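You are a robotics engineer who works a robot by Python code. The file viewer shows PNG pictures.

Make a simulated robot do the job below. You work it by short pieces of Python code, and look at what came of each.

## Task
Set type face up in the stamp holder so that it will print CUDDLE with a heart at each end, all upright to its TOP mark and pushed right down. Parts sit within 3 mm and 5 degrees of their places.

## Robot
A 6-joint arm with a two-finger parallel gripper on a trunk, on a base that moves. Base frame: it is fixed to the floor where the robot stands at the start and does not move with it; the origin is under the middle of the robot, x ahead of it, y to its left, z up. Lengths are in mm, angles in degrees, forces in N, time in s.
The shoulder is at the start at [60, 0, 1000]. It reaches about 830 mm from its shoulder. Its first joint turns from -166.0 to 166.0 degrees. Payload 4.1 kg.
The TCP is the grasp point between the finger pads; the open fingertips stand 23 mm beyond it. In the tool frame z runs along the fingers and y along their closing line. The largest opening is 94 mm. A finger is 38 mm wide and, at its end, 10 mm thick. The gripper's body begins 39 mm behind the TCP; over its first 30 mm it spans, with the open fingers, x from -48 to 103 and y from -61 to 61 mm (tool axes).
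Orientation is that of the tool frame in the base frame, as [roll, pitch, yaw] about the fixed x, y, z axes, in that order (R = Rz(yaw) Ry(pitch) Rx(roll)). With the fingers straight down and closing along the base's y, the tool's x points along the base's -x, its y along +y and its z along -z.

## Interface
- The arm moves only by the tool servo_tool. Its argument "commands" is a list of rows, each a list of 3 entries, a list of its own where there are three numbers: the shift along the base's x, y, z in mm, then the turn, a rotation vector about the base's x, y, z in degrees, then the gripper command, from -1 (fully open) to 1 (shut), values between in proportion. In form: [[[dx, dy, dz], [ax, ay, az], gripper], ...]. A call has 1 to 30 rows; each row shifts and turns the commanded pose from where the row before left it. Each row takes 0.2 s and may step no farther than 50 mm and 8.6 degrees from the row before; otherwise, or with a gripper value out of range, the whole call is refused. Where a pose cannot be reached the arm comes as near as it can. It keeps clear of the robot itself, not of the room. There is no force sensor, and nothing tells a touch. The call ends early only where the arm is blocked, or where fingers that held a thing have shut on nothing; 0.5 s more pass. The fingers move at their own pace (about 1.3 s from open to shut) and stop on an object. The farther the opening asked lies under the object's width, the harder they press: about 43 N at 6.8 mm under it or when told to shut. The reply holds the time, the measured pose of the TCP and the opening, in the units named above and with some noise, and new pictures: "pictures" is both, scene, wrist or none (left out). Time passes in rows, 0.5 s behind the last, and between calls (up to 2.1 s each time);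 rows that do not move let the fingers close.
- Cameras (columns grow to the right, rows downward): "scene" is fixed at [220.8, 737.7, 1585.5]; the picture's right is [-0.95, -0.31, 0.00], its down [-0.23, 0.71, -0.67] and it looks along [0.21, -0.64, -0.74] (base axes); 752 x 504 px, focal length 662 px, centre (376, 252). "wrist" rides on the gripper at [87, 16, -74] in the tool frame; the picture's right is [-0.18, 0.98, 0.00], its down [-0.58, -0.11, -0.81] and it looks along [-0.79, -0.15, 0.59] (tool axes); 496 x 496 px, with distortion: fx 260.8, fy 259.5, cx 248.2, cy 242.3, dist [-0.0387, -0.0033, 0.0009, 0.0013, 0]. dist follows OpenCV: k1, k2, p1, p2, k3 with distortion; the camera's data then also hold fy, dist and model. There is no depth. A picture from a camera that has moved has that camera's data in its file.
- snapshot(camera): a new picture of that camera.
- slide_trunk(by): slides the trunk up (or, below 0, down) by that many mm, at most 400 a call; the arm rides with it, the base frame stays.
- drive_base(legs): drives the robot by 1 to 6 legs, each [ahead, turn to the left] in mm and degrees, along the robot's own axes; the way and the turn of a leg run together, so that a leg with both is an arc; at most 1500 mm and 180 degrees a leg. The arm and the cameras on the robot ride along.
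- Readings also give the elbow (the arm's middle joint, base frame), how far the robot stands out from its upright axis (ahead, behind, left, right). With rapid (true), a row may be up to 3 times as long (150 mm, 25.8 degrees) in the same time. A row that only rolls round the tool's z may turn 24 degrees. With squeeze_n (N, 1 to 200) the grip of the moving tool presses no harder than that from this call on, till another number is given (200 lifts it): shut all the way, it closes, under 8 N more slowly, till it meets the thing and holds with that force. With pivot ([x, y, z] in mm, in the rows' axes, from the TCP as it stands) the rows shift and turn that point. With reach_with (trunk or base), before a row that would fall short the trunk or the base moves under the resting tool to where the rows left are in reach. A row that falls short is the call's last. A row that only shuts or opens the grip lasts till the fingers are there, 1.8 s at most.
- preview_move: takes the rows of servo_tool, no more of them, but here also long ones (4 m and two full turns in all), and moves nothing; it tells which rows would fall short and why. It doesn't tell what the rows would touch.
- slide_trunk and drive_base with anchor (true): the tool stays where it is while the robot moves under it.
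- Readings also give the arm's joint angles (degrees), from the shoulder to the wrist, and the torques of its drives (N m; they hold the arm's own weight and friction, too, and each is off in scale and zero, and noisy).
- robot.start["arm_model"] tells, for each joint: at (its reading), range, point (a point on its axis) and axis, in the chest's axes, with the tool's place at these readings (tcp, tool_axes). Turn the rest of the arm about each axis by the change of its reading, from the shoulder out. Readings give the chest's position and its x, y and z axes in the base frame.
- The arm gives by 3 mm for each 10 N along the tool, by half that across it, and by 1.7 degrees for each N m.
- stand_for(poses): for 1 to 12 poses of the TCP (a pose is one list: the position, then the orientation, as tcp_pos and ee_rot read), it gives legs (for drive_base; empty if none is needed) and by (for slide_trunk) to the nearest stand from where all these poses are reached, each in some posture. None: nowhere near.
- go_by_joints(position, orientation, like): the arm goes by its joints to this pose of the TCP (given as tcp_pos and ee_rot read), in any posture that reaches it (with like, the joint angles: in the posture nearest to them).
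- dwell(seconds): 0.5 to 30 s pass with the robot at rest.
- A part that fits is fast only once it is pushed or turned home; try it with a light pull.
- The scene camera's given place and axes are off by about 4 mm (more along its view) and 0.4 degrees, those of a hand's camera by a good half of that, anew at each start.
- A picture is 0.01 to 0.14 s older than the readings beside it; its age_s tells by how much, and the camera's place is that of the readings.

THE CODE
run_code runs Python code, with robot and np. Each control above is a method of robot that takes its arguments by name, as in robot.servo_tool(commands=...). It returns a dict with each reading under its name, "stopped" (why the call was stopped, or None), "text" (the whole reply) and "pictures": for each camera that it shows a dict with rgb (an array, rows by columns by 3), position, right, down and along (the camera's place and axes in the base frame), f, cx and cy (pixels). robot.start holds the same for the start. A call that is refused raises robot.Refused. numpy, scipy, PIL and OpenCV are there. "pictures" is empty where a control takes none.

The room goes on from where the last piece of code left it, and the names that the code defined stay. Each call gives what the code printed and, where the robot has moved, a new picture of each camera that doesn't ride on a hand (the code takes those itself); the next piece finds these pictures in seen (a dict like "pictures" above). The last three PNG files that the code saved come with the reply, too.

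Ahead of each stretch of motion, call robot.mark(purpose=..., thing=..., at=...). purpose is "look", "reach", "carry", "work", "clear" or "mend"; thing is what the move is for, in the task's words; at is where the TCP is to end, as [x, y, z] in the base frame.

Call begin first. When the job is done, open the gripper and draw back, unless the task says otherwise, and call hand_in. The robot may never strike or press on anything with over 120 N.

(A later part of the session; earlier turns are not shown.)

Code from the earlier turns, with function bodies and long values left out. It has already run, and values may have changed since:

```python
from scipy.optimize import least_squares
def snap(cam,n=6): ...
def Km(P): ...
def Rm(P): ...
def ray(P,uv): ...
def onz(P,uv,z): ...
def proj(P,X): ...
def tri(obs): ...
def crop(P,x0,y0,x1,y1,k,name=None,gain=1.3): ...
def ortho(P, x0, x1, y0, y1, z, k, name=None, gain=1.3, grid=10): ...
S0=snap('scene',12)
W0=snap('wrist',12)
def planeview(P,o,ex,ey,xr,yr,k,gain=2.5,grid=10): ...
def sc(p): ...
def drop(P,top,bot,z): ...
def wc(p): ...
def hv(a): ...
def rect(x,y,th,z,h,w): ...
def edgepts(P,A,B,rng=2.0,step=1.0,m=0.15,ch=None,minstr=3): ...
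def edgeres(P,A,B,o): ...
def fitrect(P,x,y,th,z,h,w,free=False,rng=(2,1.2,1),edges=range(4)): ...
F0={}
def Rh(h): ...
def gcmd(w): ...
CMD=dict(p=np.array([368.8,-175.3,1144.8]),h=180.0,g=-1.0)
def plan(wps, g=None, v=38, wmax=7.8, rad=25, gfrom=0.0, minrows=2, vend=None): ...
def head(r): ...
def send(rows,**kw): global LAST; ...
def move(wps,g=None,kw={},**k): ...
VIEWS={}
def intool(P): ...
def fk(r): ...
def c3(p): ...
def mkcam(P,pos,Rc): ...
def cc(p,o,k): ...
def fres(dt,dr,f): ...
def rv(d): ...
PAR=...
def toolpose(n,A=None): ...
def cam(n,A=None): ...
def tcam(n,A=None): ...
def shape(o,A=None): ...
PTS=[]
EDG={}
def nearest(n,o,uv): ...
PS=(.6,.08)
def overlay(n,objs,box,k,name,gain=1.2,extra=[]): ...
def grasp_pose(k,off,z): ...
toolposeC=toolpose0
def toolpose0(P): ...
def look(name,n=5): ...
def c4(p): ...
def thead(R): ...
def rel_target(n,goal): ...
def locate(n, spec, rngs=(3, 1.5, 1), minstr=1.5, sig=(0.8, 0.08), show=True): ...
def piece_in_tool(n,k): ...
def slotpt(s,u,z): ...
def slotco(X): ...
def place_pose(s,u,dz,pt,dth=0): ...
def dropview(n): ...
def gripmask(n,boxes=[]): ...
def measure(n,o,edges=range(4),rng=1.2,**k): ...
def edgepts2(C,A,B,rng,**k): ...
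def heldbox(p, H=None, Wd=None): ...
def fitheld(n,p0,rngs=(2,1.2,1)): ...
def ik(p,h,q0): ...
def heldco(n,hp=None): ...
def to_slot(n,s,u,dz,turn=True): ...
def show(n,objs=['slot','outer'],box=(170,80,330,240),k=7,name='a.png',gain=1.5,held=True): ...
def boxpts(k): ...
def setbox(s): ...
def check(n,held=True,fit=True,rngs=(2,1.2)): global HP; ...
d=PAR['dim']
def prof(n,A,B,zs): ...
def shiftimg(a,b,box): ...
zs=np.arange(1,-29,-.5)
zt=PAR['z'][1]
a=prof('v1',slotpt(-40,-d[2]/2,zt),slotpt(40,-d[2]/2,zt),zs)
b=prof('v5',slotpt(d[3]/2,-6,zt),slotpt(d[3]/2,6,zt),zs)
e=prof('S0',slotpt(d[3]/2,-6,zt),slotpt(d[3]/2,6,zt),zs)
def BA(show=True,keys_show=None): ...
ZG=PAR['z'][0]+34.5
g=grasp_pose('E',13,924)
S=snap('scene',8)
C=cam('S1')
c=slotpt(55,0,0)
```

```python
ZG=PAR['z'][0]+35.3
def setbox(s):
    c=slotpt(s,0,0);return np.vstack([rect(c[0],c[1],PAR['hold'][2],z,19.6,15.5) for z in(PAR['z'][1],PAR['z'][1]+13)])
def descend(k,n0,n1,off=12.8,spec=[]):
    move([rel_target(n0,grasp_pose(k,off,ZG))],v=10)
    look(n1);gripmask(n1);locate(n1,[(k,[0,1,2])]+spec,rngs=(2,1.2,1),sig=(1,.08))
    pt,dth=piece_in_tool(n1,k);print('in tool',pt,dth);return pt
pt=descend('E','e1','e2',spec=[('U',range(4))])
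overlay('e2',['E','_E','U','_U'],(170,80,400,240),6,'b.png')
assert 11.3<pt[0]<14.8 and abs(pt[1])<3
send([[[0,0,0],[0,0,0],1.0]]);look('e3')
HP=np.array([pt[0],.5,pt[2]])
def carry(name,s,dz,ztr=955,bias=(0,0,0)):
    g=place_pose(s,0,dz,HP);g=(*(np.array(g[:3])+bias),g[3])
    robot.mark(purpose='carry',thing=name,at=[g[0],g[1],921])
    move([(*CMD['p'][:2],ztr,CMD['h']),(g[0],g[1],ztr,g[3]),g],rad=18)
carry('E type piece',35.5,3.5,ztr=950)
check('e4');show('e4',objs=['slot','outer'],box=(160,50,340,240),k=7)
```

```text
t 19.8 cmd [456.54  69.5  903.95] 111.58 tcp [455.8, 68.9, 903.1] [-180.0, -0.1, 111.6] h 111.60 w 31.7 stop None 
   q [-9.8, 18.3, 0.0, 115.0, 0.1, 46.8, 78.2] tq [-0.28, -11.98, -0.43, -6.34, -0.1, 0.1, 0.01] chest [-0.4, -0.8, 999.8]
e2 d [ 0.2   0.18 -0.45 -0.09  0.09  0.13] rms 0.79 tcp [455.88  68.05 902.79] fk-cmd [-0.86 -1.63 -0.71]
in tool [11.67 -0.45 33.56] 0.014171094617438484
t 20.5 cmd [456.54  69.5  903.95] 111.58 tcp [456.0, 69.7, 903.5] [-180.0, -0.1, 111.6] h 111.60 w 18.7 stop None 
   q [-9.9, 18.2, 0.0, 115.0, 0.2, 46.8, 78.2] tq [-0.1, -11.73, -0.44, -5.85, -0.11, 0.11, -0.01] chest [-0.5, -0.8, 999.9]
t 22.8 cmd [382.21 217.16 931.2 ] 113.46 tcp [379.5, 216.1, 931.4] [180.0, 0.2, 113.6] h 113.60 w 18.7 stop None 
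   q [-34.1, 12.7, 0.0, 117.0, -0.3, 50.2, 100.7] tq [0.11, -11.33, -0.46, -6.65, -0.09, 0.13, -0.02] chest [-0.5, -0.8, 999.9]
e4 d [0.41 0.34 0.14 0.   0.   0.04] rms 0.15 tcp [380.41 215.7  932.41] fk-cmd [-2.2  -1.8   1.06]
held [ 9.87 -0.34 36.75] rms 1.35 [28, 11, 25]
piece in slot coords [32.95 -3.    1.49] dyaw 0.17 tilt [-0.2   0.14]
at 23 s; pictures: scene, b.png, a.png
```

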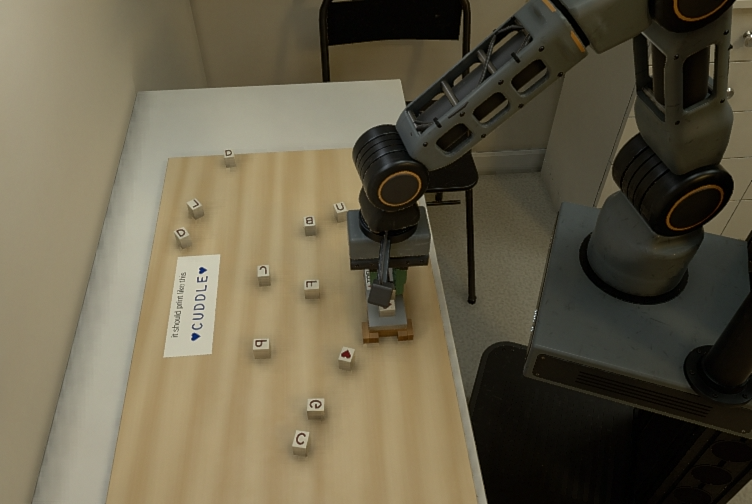

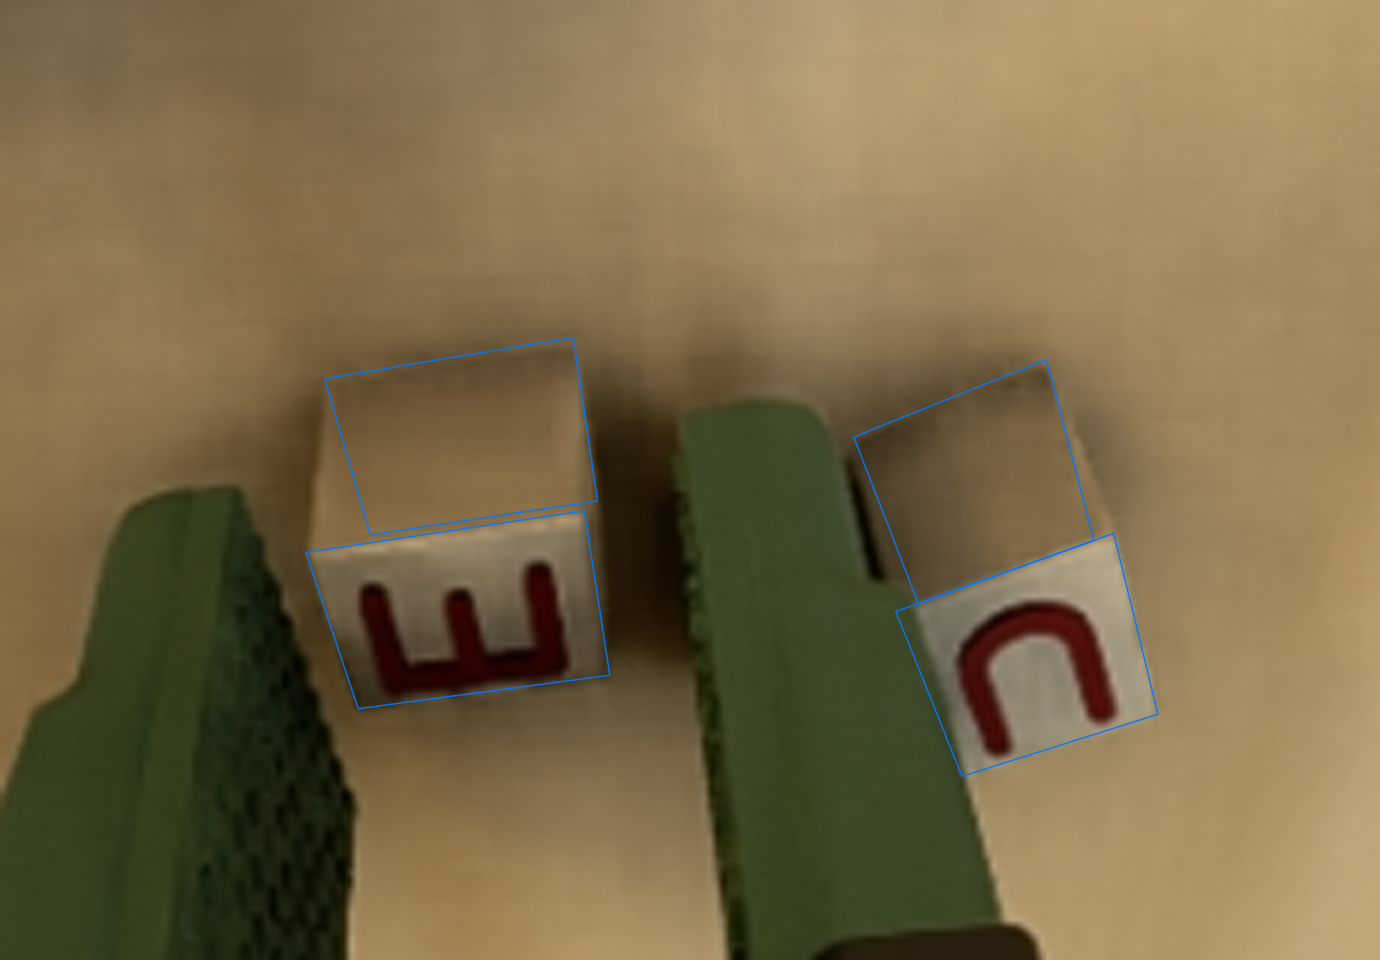

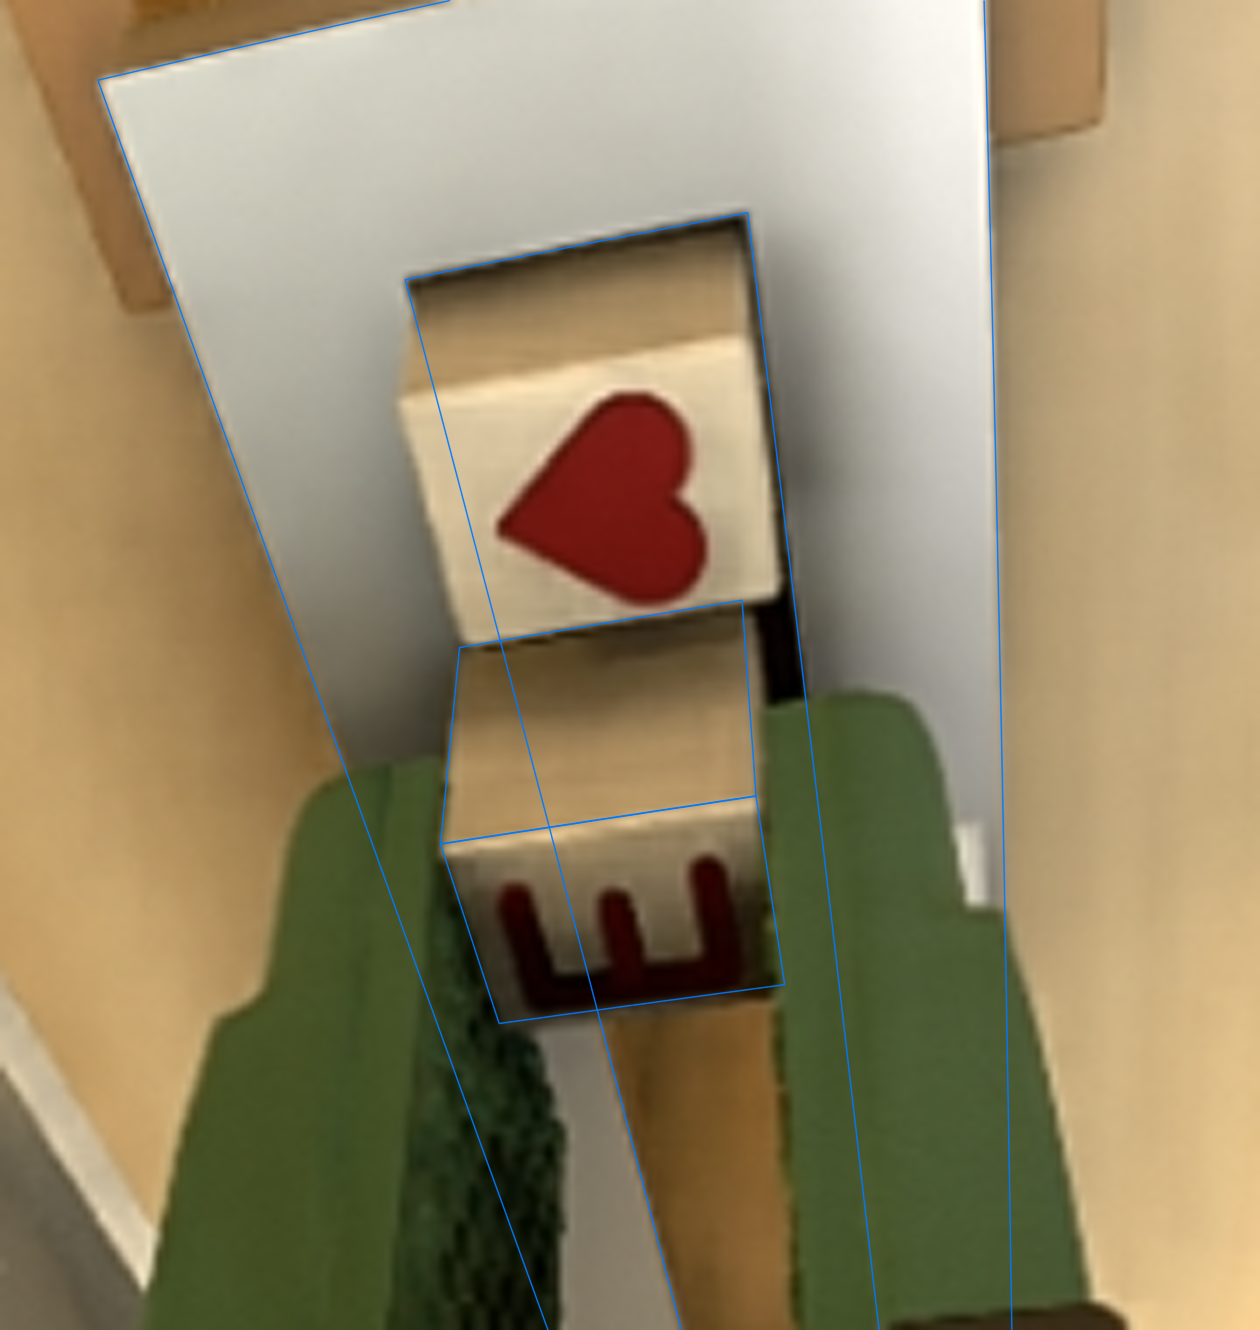

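```python
def fitheld(n,p0,rngs=(2,1.2,1),zs=.15):
    C=tcam(n);p=np.array(p0,float)
    def segs(p):
        b=heldbox(p,19.6,15.5);return [(b[4],b[5]),(b[0]+(b[4]-b[0])*.45,b[4]),(b[1]+(b[5]-b[1])*.45,b[5]),(b[7],b[7]+(b[6]-b[7])*.9)]
    for r in rngs:
        ob=[edgepts(C,a,b,r) for a,b in segs(p)]
        def res(q): return np.concatenate([edgeres(C,a,b,o)/(w*max(1,np.sqrt(len(o)/4))) for (a,b),o,w in zip(segs(q),ob,[.8,.25,.25,.4]) if len(o)]+[[(q[2]-p0[2])/zs]*3])
        q=least_squares(res,p,loss='soft_l1');p=q.x
    print('held',p,'rms %.2f'%np.sqrt(np.mean(q.fun**2)),[(len(o),round(float(np.median(edgeres(C,a,b,o))),2)) for (a,b),o in zip(segs(p),ob) if len(o)]);return p
HP=fitheld('e4',np.array([11.67,.3,33.8]));heldco('e4')
def fitset(n,s,dzs=(12,13,14),edges=range(4)):
    C=cam(n);c=slotpt(s,0,0)
    for dz in dzs:
        r=fitrect(C,c[0],c[1],23.5,PAR['z'][1]+dz,19.6,15.4,free=len(edges)==4,rng=(3,1.5,1),edges=edges);print(dz,slotco([*r[0][:2],0])[:2],r)
fitset('e4',56)
for n,k in[('v2','F'),('v3','F'),('e1','U'),('e1','E'),('e2','E')]:
    print(n,k,fitrect(cam(n),*PAR['p'+k],PAR['z'][0]+PAR['z'][3],19.6,15.4,True,rng=(1.2,1)))
show('e4',box=(200,60,310,210),k=9)
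```

```text
held [12.25  0.46 33.87] rms 0.78 [(33, 0.58), (11, -0.38), (11, 0.66), (25, -0.52)]
piece in slot coords [35.33 -2.21  4.36] dyaw 0.17 tilt [-0.2   0.14]
12 [55.11 -0.23] (array([369.99, 245.96,  23.17,  19.88,  15.93]), np.float64(0.14214605509830602), [36, 25, 32, 26])
13 [55.65 -0.12] (array([369.88, 246.5 ,  23.17,  19.68,  15.77]), np.float64(0.14214362300669042), [36, 25, 32, 26])
14 [56.19 -0.01] (array([369.76, 247.04,  23.17,  19.49,  15.62]), np.float64(0.1421429183836232), [36, 25, 32, 26])
v2 F (array([479.09, 233.38,  22.3 ,  19.53,  15.56]), np.float64(0.18854971225240616), [34, 28, 33, 25])
v3 F (array([479.08, 233.38,  22.72,  19.56,  15.44]), np.float64(0.180892809983023), [35, 33, 34, 28])
e1 U (array([493.81,  82.63, -50.54,  19.62,  15.42]), np.float64(0.18736820910668125), [22, 25, 20, 20])
e1 E (array([451.18,  78.63,  21.17,  19.99,  15.63]), np.float64(0.2696449024816318), [30, 18, 3, 19])
e2 E (array([450.84,  78.89,  21.22,  19.42,  14.67]), np.float64(0.29813357962926446), [32, 18, 29, 14])
at 23 s; pictures: a.png
```

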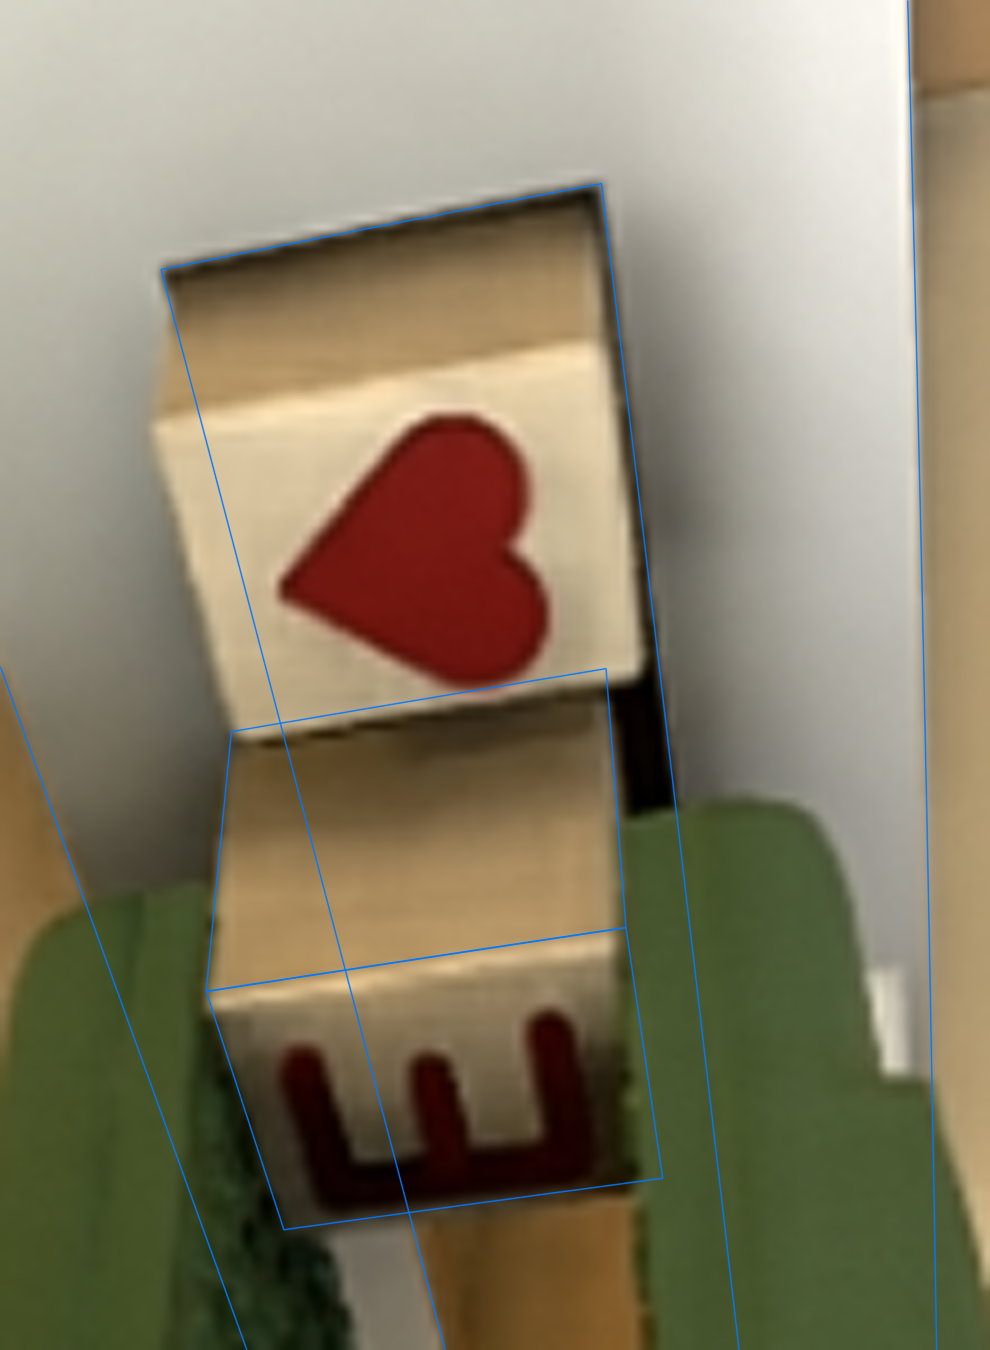

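```python
SET=[55.8];HP=np.array([11.9,.46,33.9])
def check(n,held=True,fit=False,rngs=(4,2,1.2)):
    global HP
    P=look(n);gripmask(n,([proj(tcam(n),heldbox(HP))] if held else [])+[proj(cam(n),setbox(s)) for s in SET])
    locate(n,[('outer',[0,1,3])],rngs=rngs[:1],sig=(1.5,.1),show=False)
    locate(n,[('outer',[0,1,3]),('slot',[1,3])],rngs=rngs[1:],sig=(1.5,.1))
    if held:
        if fit: HP=fitheld(n,HP)
        return heldco(n)
move([to_slot('e4',37.8,0,1.3)],v=5)
s=check('e5');show('e5',box=(160,50,340,240),name='b.png')
if abs(s[1])<.5:
    move([to_slot('e5',38.5,0,-4.5,False)],v=4)
    check('e6');show('e6',box=(160,50,340,240))
```

```text
t 23.7 cmd [383.12 220.62 928.17] 113.3 tcp [382.6, 220.2, 927.1] [-179.9, 0.2, 113.6] h 113.60 w 18.7 stop None 
   q [-34.4, 13.8, 0.0, 116.3, -0.3, 49.9, 101.0] tq [-0.33, -11.41, -0.45, -6.69, -0.09, -0.11, -0.01] chest [-0.5, -0.8, 999.9]
e5 d [0.08 0.26 0.08 0.01 0.01 0.13] rms 0.18 tcp [382.29 219.58 928.32] fk-cmd [-0.91 -1.3   0.08]
piece in slot coords [37.8   0.97  0.25] dyaw 0.26 tilt [-0.21  0.04]
at 24 s; pictures: scene, b.png
```

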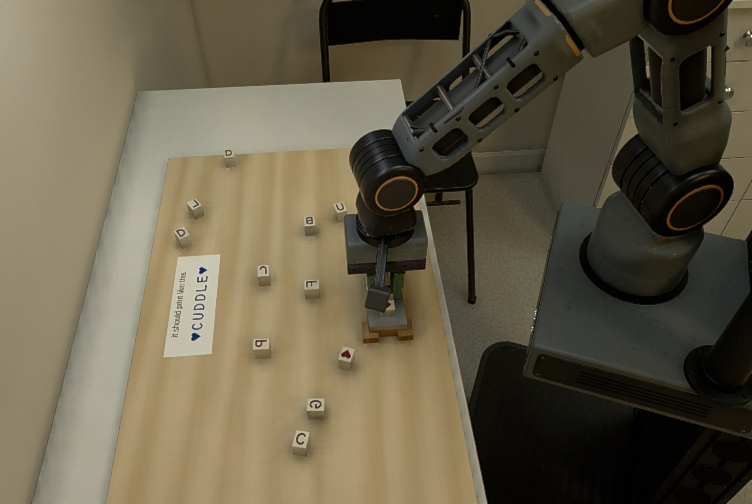

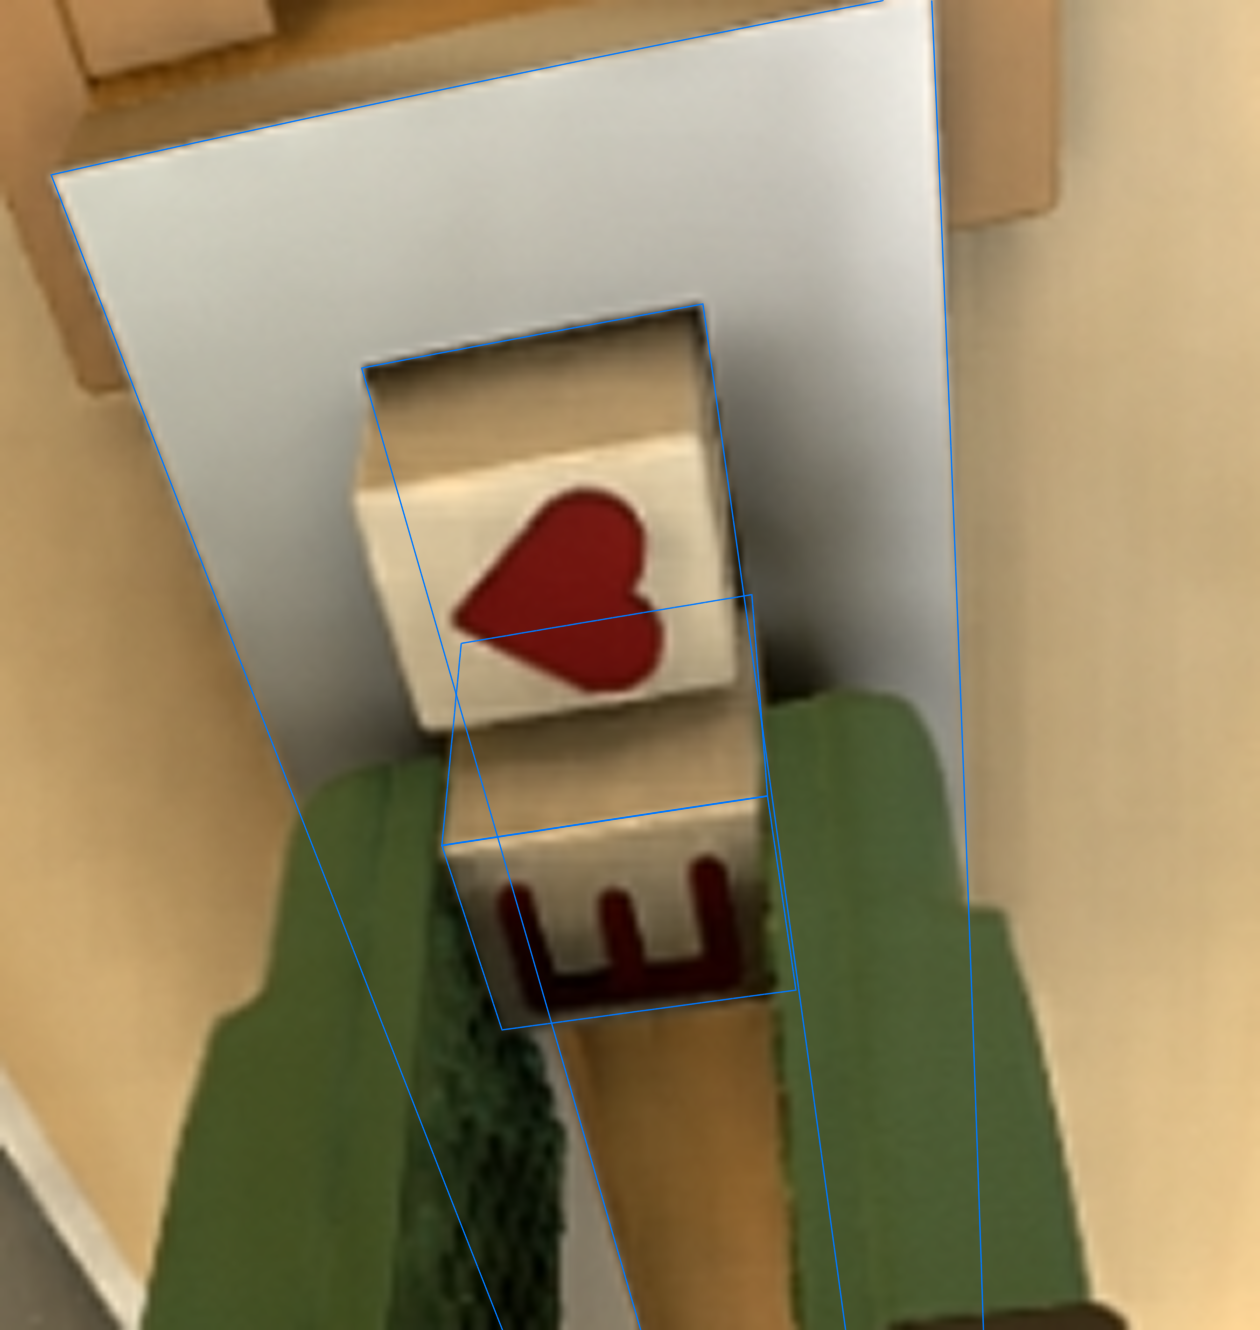

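```python
move([to_slot('e5',38.2,0.05,-.2,False),to_slot('e5',38.8,0.05,-4.5,False)],v=2.2,rad=.5)
check('e6');show('e6',box=(160,50,340,240))
```

```text
t 24.9 cmd [381.87 221.17 923.42] 113.3 tcp [381.6, 221.9, 923.7] [180.0, 0.2, 113.6] h 113.60 w 18.7 stop None 
   q [-34.5, 14.1, 0.0, 116.7, -0.3, 49.1, 101.1] tq [-0.59, -11.74, -0.49, -6.22, -0.13, -0.04, 0.02] chest [-0.5, -0.8, 999.8]
e6 d [ 0.13 -0.03  0.01  0.02  0.02  0.13] rms 0.18 tcp [381.55 219.59 924.16] fk-cmd [-0.45 -1.56  0.73]
piece in slot coords [38.12  0.35 -3.91] dyaw 0.26 tilt [-0.18  0.13]
at 25 s; pictures: scene, a.png
```

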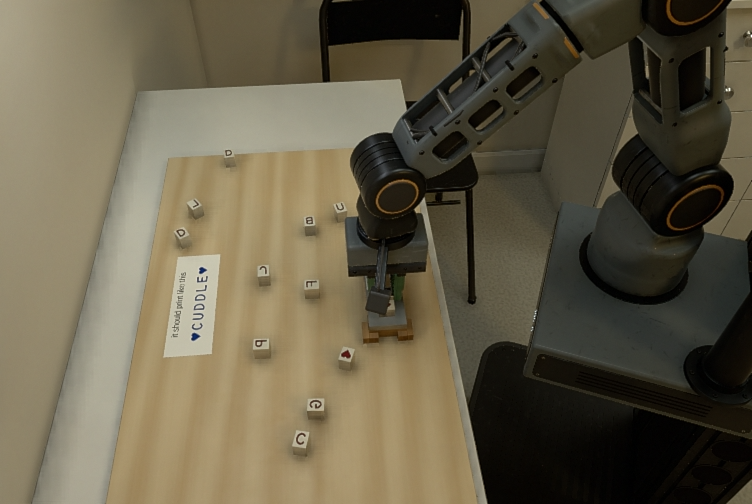

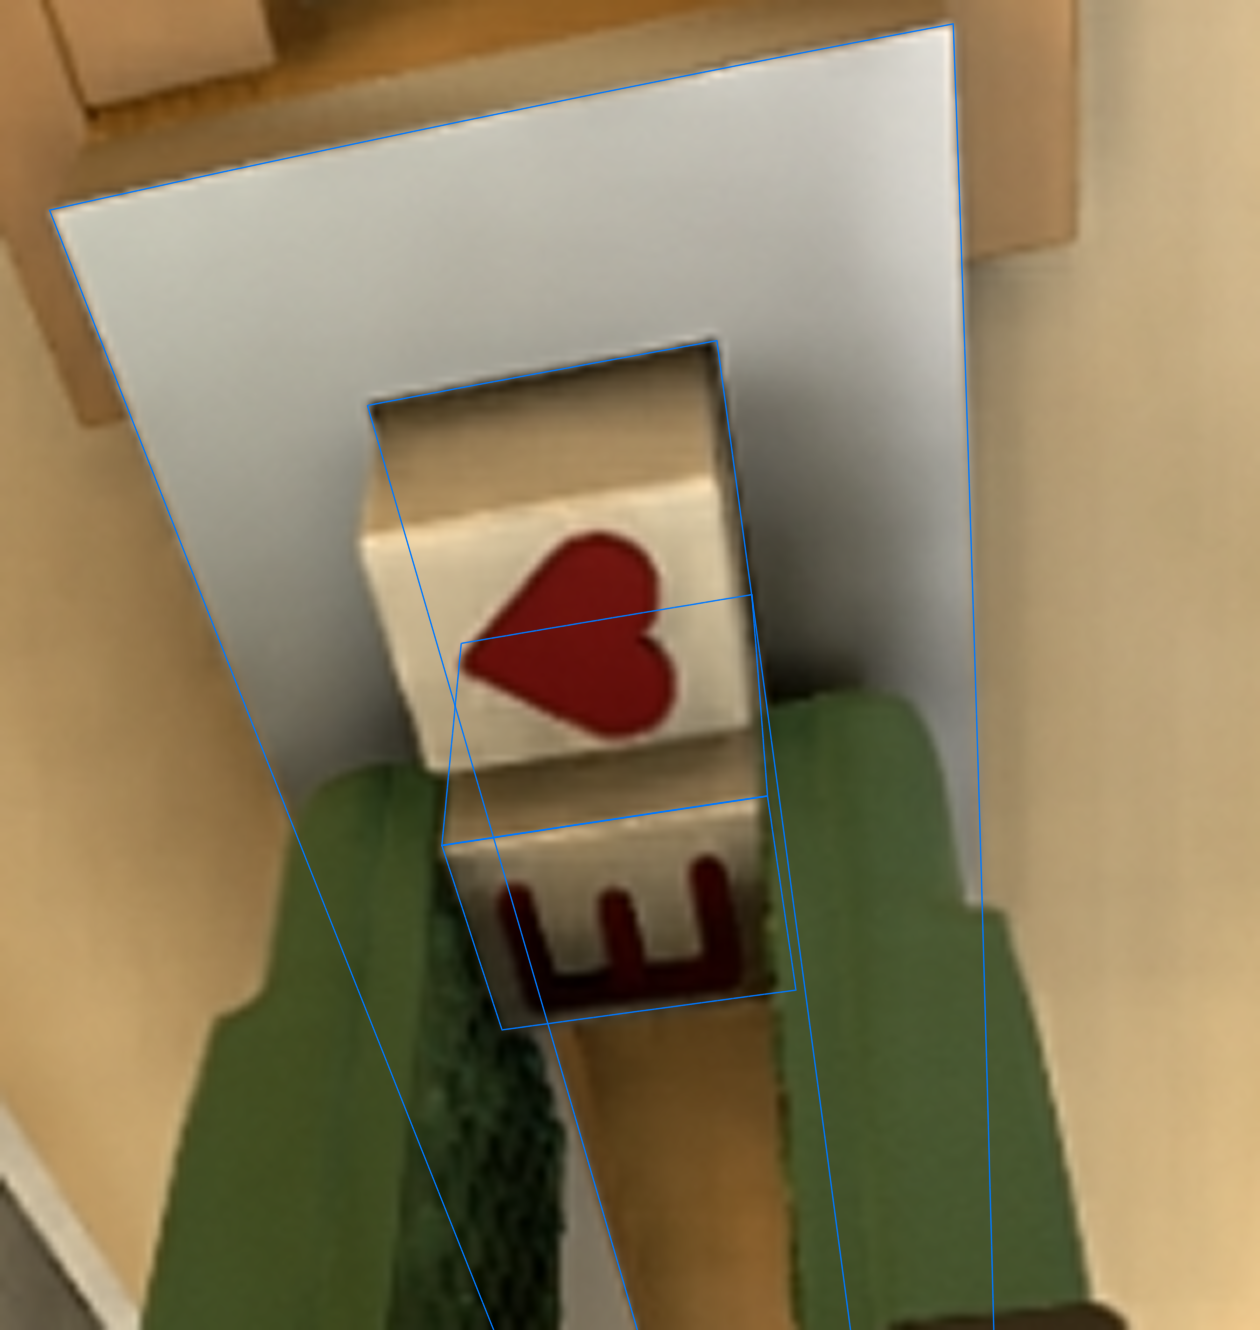

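```python
g=to_slot('e6',41.4,0,-13,False)
robot.mark(purpose='work',thing='E type piece',at=[g[0],g[1],920])
move([to_slot('e6',41.8,0,-6,False),g],v=3,rad=1)
check('e7');show('e7',box=(160,50,340,240));fitset('e7',56,edges=[0,1,3]);print(shiftimg('e4','e7',(230,172,268,196)))
crop(VIEWS['e7'],200,100,300,210,11,'b.png',gain=1.5);
```

```text
t 26.5 cmd [380.24 224.05 914.34] 113.3 tcp [381.0, 223.6, 919.6] [179.7, -0.1, 113.7] h 113.70 w 18.7 stop None 
   q [-34.8, 14.8, 0.0, 116.8, 0.1, 48.2, 101.1] tq [0.89, -6.0, -0.44, -3.39, -0.28, -0.4, -0.03] chest [-0.1, -0.5, 999.9]
e7 d [-0.15 -0.08  1.08  0.01  0.01  0.03] rms 0.16 tcp [380.54 222.65 920.07] fk-cmd [ 0.45 -1.31  4.66]
piece in slot coords [41.51  0.68 -7.94] dyaw 0.21 tilt [0.13 0.18]
12 [56.7  -0.26] (array([369.33, 247.41,  24.26]), np.float64(0.252262239982837), [36, 23, 20])
13 [55.04 -0.08] (array([370.17, 245.95,  24.19]), np.float64(0.2589153522084881), [13, 23, 19])
14 [56.63  0.12] (array([369.71, 247.5 ,  23.34]), np.float64(0.24908329725525155), [27, 23, 16])
(0.9909895817705325, array([-0.  ,  0.02]))
at 27 s; pictures: scene, a.png, b.png
```

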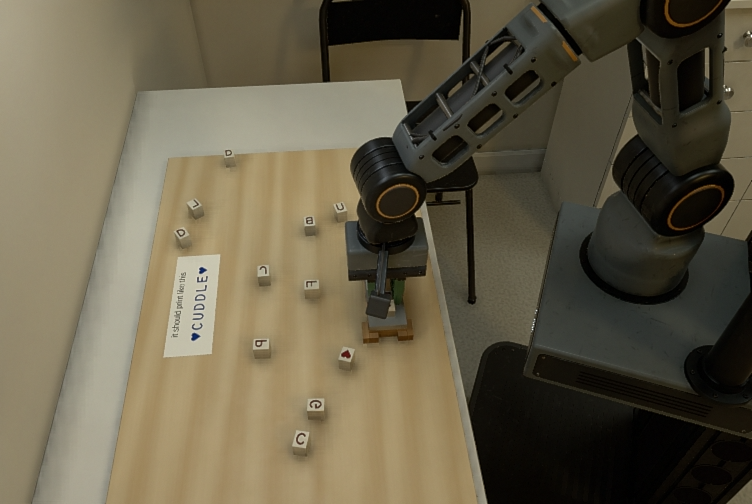

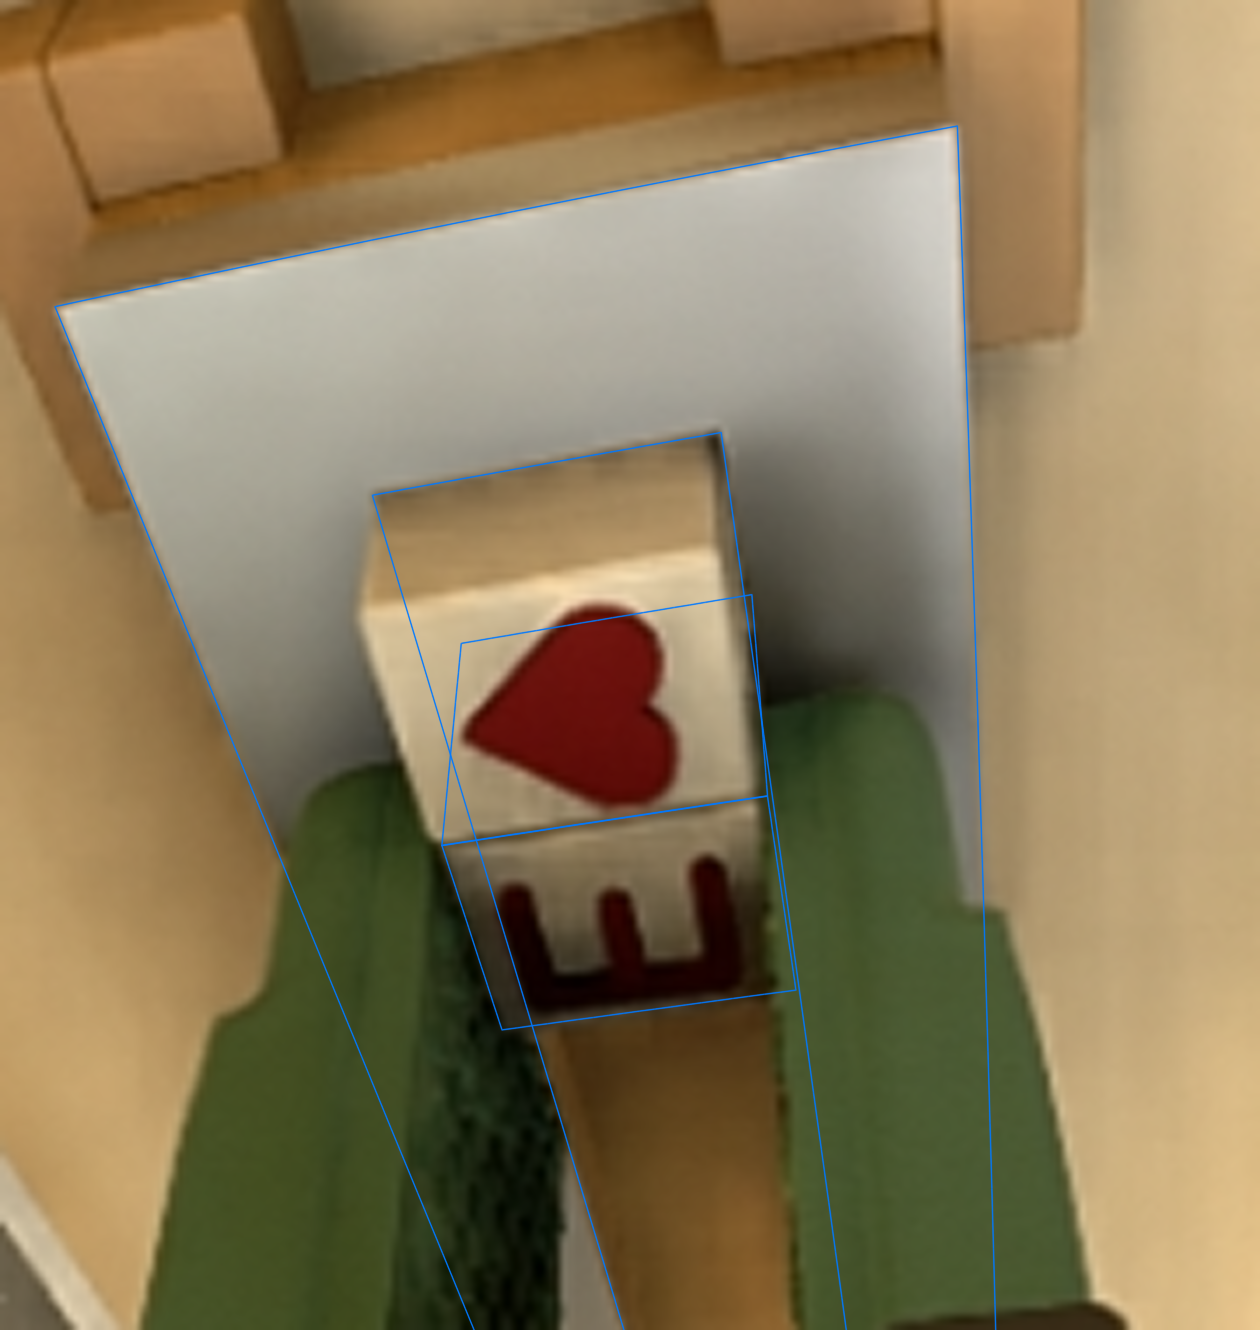

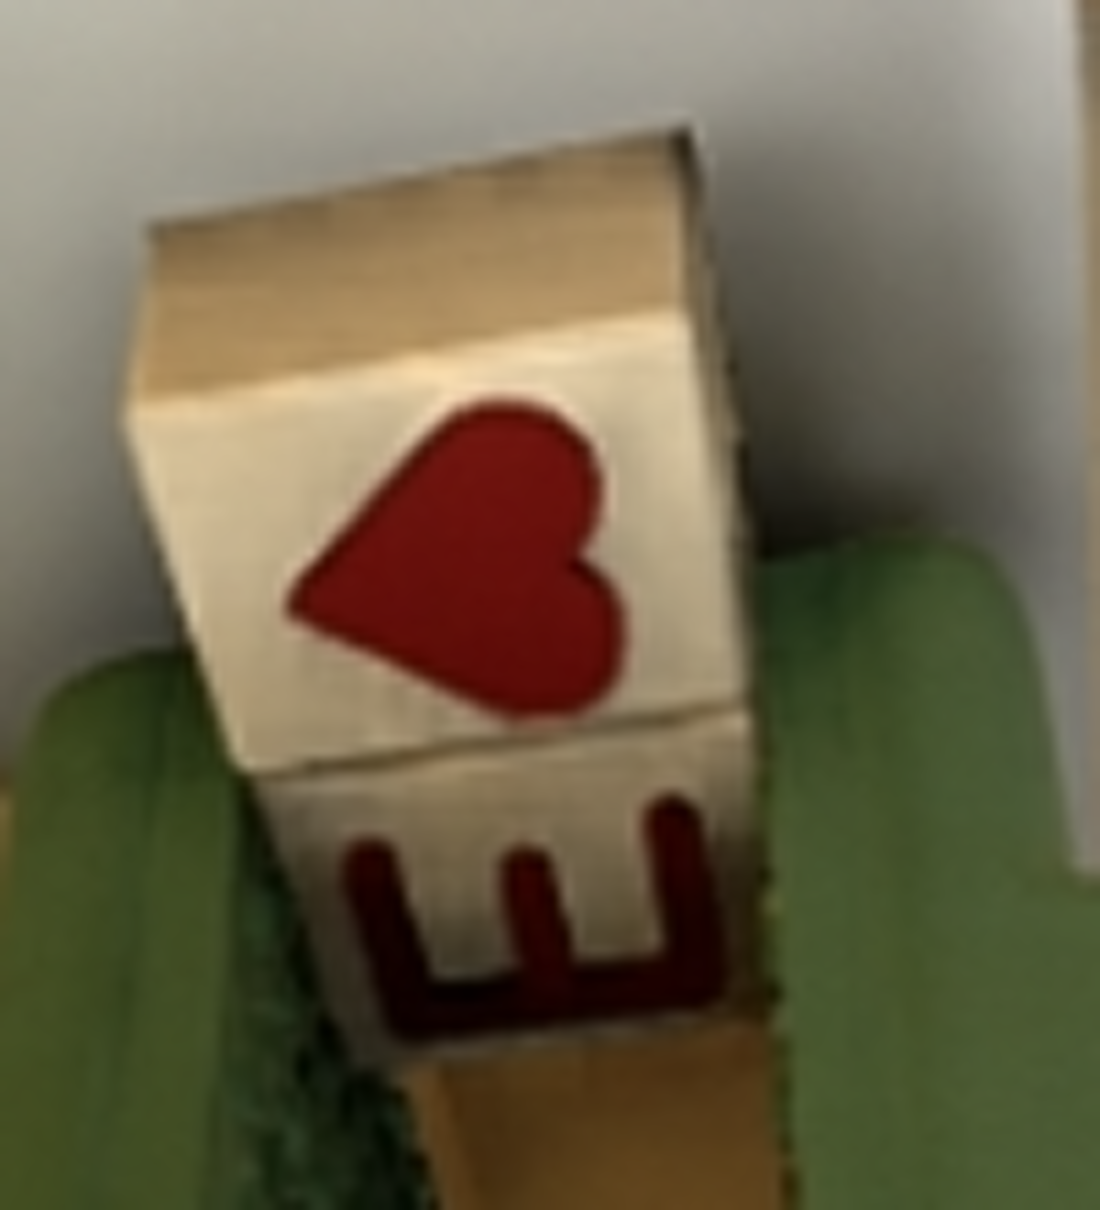

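```python
SET=[56.7,41.2]
def pose6(g): return [float(x) for x in g[:3]]+[180.,0.,float((g[3]+180)%360-180)]
ps=[pose6(grasp_pose(k,12.8,z)) for k in('L','D2','D1') for z in(904,950)]+[pose6(place_pose(s,0,-8,HP)) for s in(25,-56)]+[pose6(grasp_pose(k,12.8,904)) for k in('U','C','H2')]
print(np.array(ps));print(robot.stand_for(poses=ps))
C=cam('S0')
e=onz(C,[(401,80),(440,275),(484,500)],868);print('table edge',e,e@hv(23.5))
for z in(150,250,350): print(z,onz(C,[(490,343),(470,410),(525,345)],z))
print('plate',onz(C,[(562,203),(526,348)],839))
crop(S0,400,150,752,504,3,'a.png',gain=2.5);crop(W0,150,0,496,220,4,'b.png',gain=1.6);
```

```text
[[ 695.19  135.46  904.    180.      0.     55.31]
 [ 695.19  135.46  950.    180.      0.     55.31]
 [ 697.56  215.5   904.    180.      0.   -125.55]
 [ 697.56  215.5   950.    180.      0.   -125.55]
 [ 717.92   30.65  904.    180.      0.   -147.48]
 [ 717.92   30.65  950.    180.      0.   -147.48]
 [ 386.51  207.33  920.04  180.      0.    113.46]
 [ 418.77  133.03  920.04  180.      0.    113.46]
 [ 483.9    74.58  904.    180.      0.     39.05]
 [ 419.54  445.59  904.    180.      0.   -170.79]
 [ 409.72  322.86  904.    180.      0.   -176.96]]
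{'stopped': None, 'text': 'legs: None\nby: None', 'legs': None, 'by': None, 'pictures': {}}
table edge [[ 512.96 -299.05  868.  ]
 [ 322.39  143.5   868.  ]
 [ 197.36  436.58  868.  ]] [351.17 352.87 355.07]
150 [[ 236.78 -279.33  150.  ]
 [ 243.21  -74.34  150.  ]
 [ 149.55 -302.25  150.  ]]
250 [[ 236.19 -207.87  250.  ]
 [ 242.17  -17.24  250.  ]
 [ 155.07 -229.19  250.  ]]
350 [[ 235.6  -136.41  350.  ]
 [ 241.13   39.87  350.  ]
 [ 160.59 -156.12  350.  ]]
plate [[177.2  -92.11 839.  ]
 [185.49 205.49 839.  ]]
at 27 s; pictures: scene, a.png, b.png
```

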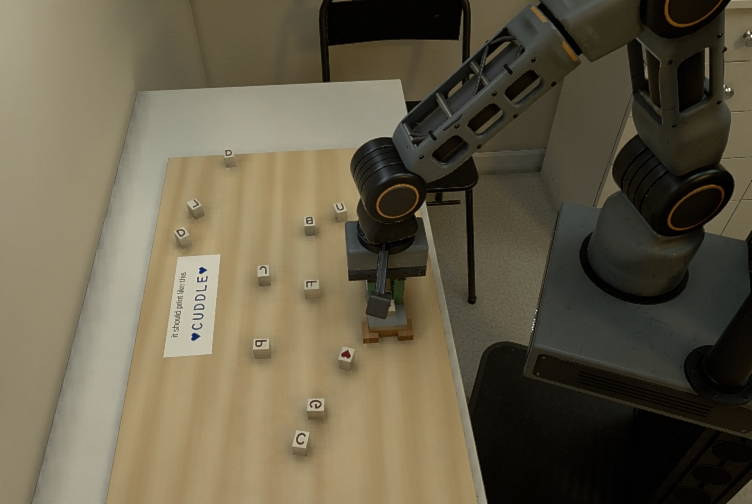

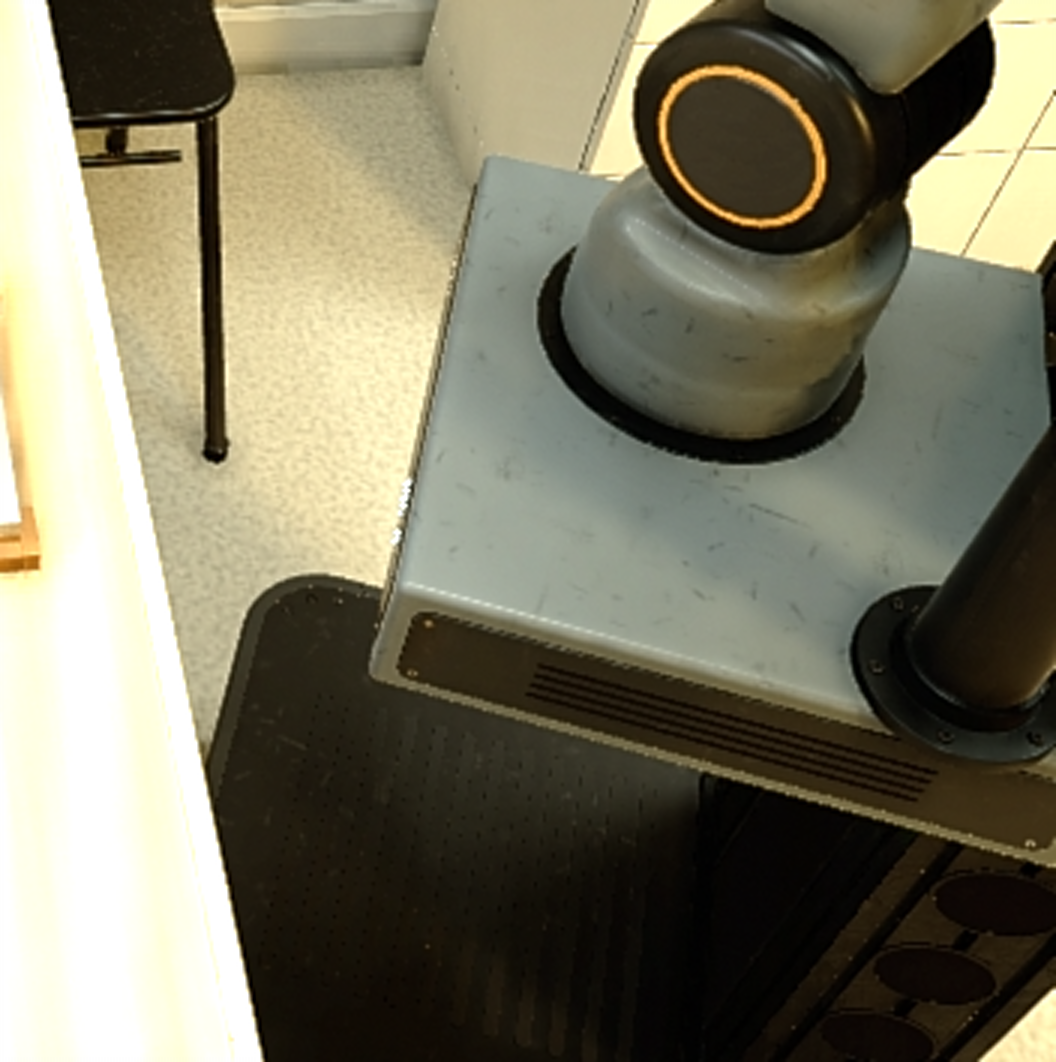

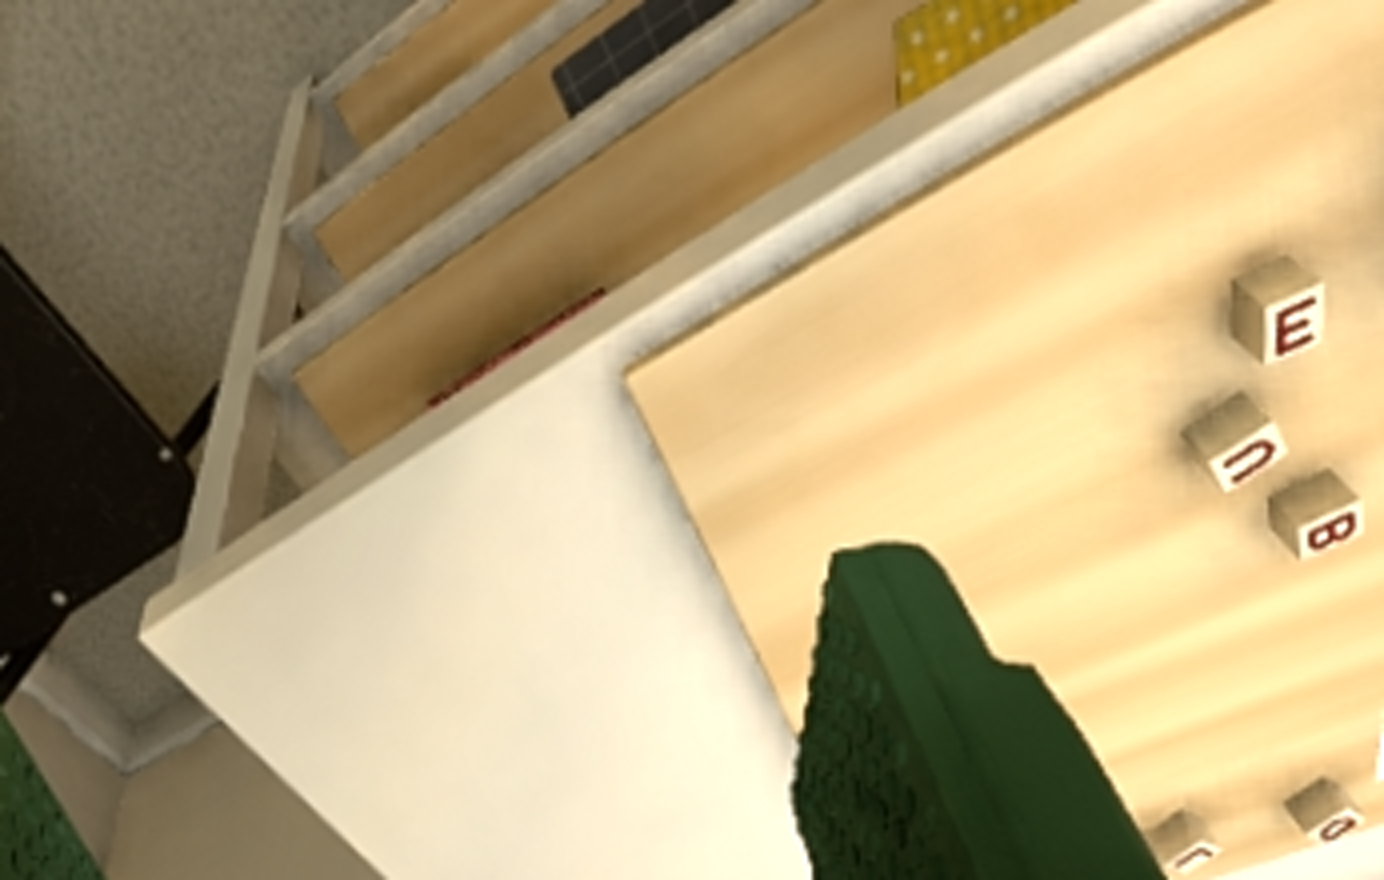

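```python
for idx in([0],[1],[2],[3],[4],[5],[0,2,4],[0,2,4,6,7],[6,7,8,9,10]):
    print(idx,robot.stand_for(poses=[ps[i] for i in idx])['text'].replace('\n',' '))
C=cam('v0')
def c4b(p): return cc(p,(150,0),4)
X=onz(C,[c4b((308,82))],0);print('leg foot',X,X@hv(23.5))
X=onz(C,[c4b((140,635)),c4b((1150,0))],866);print('top',X,X@hv(23.5))
C=cam('S0');pp=[cc(p,(400,150),3) for p in[(380,587),(320,574),(285,579),(258,598),(245,625),(208,770)]]
for z in(150,200,250): print(z,onz(C,pp,z)[:,:2].round().tolist())
print(LAST['text'])
```

```text
[0] legs: [[0.0, -45.0], [106.1, 0.0], [0.0, 60.0]] by: 0.0
[1] legs: [[0.0, -45.0], [106.1, 0.0], [0.0, 60.0]] by: 100.0
[2] legs: None by: None
[3] legs: None by: None
[4] legs: [[0.0, -56.3], [270.4, 0.0], [0.0, 71.3]] by: 100.0
[5] legs: [[0.0, -56.3], [270.4, 0.0], [0.0, 71.3]] by: 100.0
[0, 2, 4] legs: None by: None
[0, 2, 4, 6, 7] legs: None by: None
[6, 7, 8, 9, 10] legs: [[0.0, -90.0], [-75.0, 0.0], [0.0, 105.0]] by: 0.0
leg foot [[ 528.04 -290.32    0.  ]] [368.48]
top [[ 514.79 -309.55  866.  ]
 [ 369.81   21.55  866.  ]] [348.66 347.73]
150 [[146.0, -302.0], [198.0, -299.0], [226.0, -284.0], [244.0, -258.0], [248.0, -227.0], [248.0, -83.0]]
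200 [[149.0, -266.0], [199.0, -263.0], [226.0, -248.0], [243.0, -223.0], [248.0, -193.0], [247.0, -54.0]]
250 [[152.0, -229.0], [200.0, -226.0], [226.0, -212.0], [243.0, -188.0], [247.0, -159.0], [246.0, -25.0]]
clock: 26.5
tcp_pos: [381.0, 223.6, 919.6]
ee_rot: [179.7, -0.1, 113.7]
gripper_width: 18.7
joint angles: [-34.8, 14.8, 0.0, 116.8, 0.1, 48.2, 101.1]
joint torques: [0.89, -6.0, -0.44, -3.39, -0.28, -0.4, -0.03]
elbow: [154.4, 63.9, 1292.8]
joints allow a turn about the tool's z of: [70.0, -270.0]
trunk travel left (down, up): [-430.0, 160.0]
robot x, y, heading: [-0.8, -0.5, 0.0]
stands out: [437.0, 255.0, 337.0, 268.0]
chest position: [-0.1, -0.5, 999.9]
chest axes: [[1.0, 0.0002, 0.0006], [-0.0002, 1.0, 0.0002], [-0.0006, -0.0002, 1.0]]
at 27 s; pictures: scene
```

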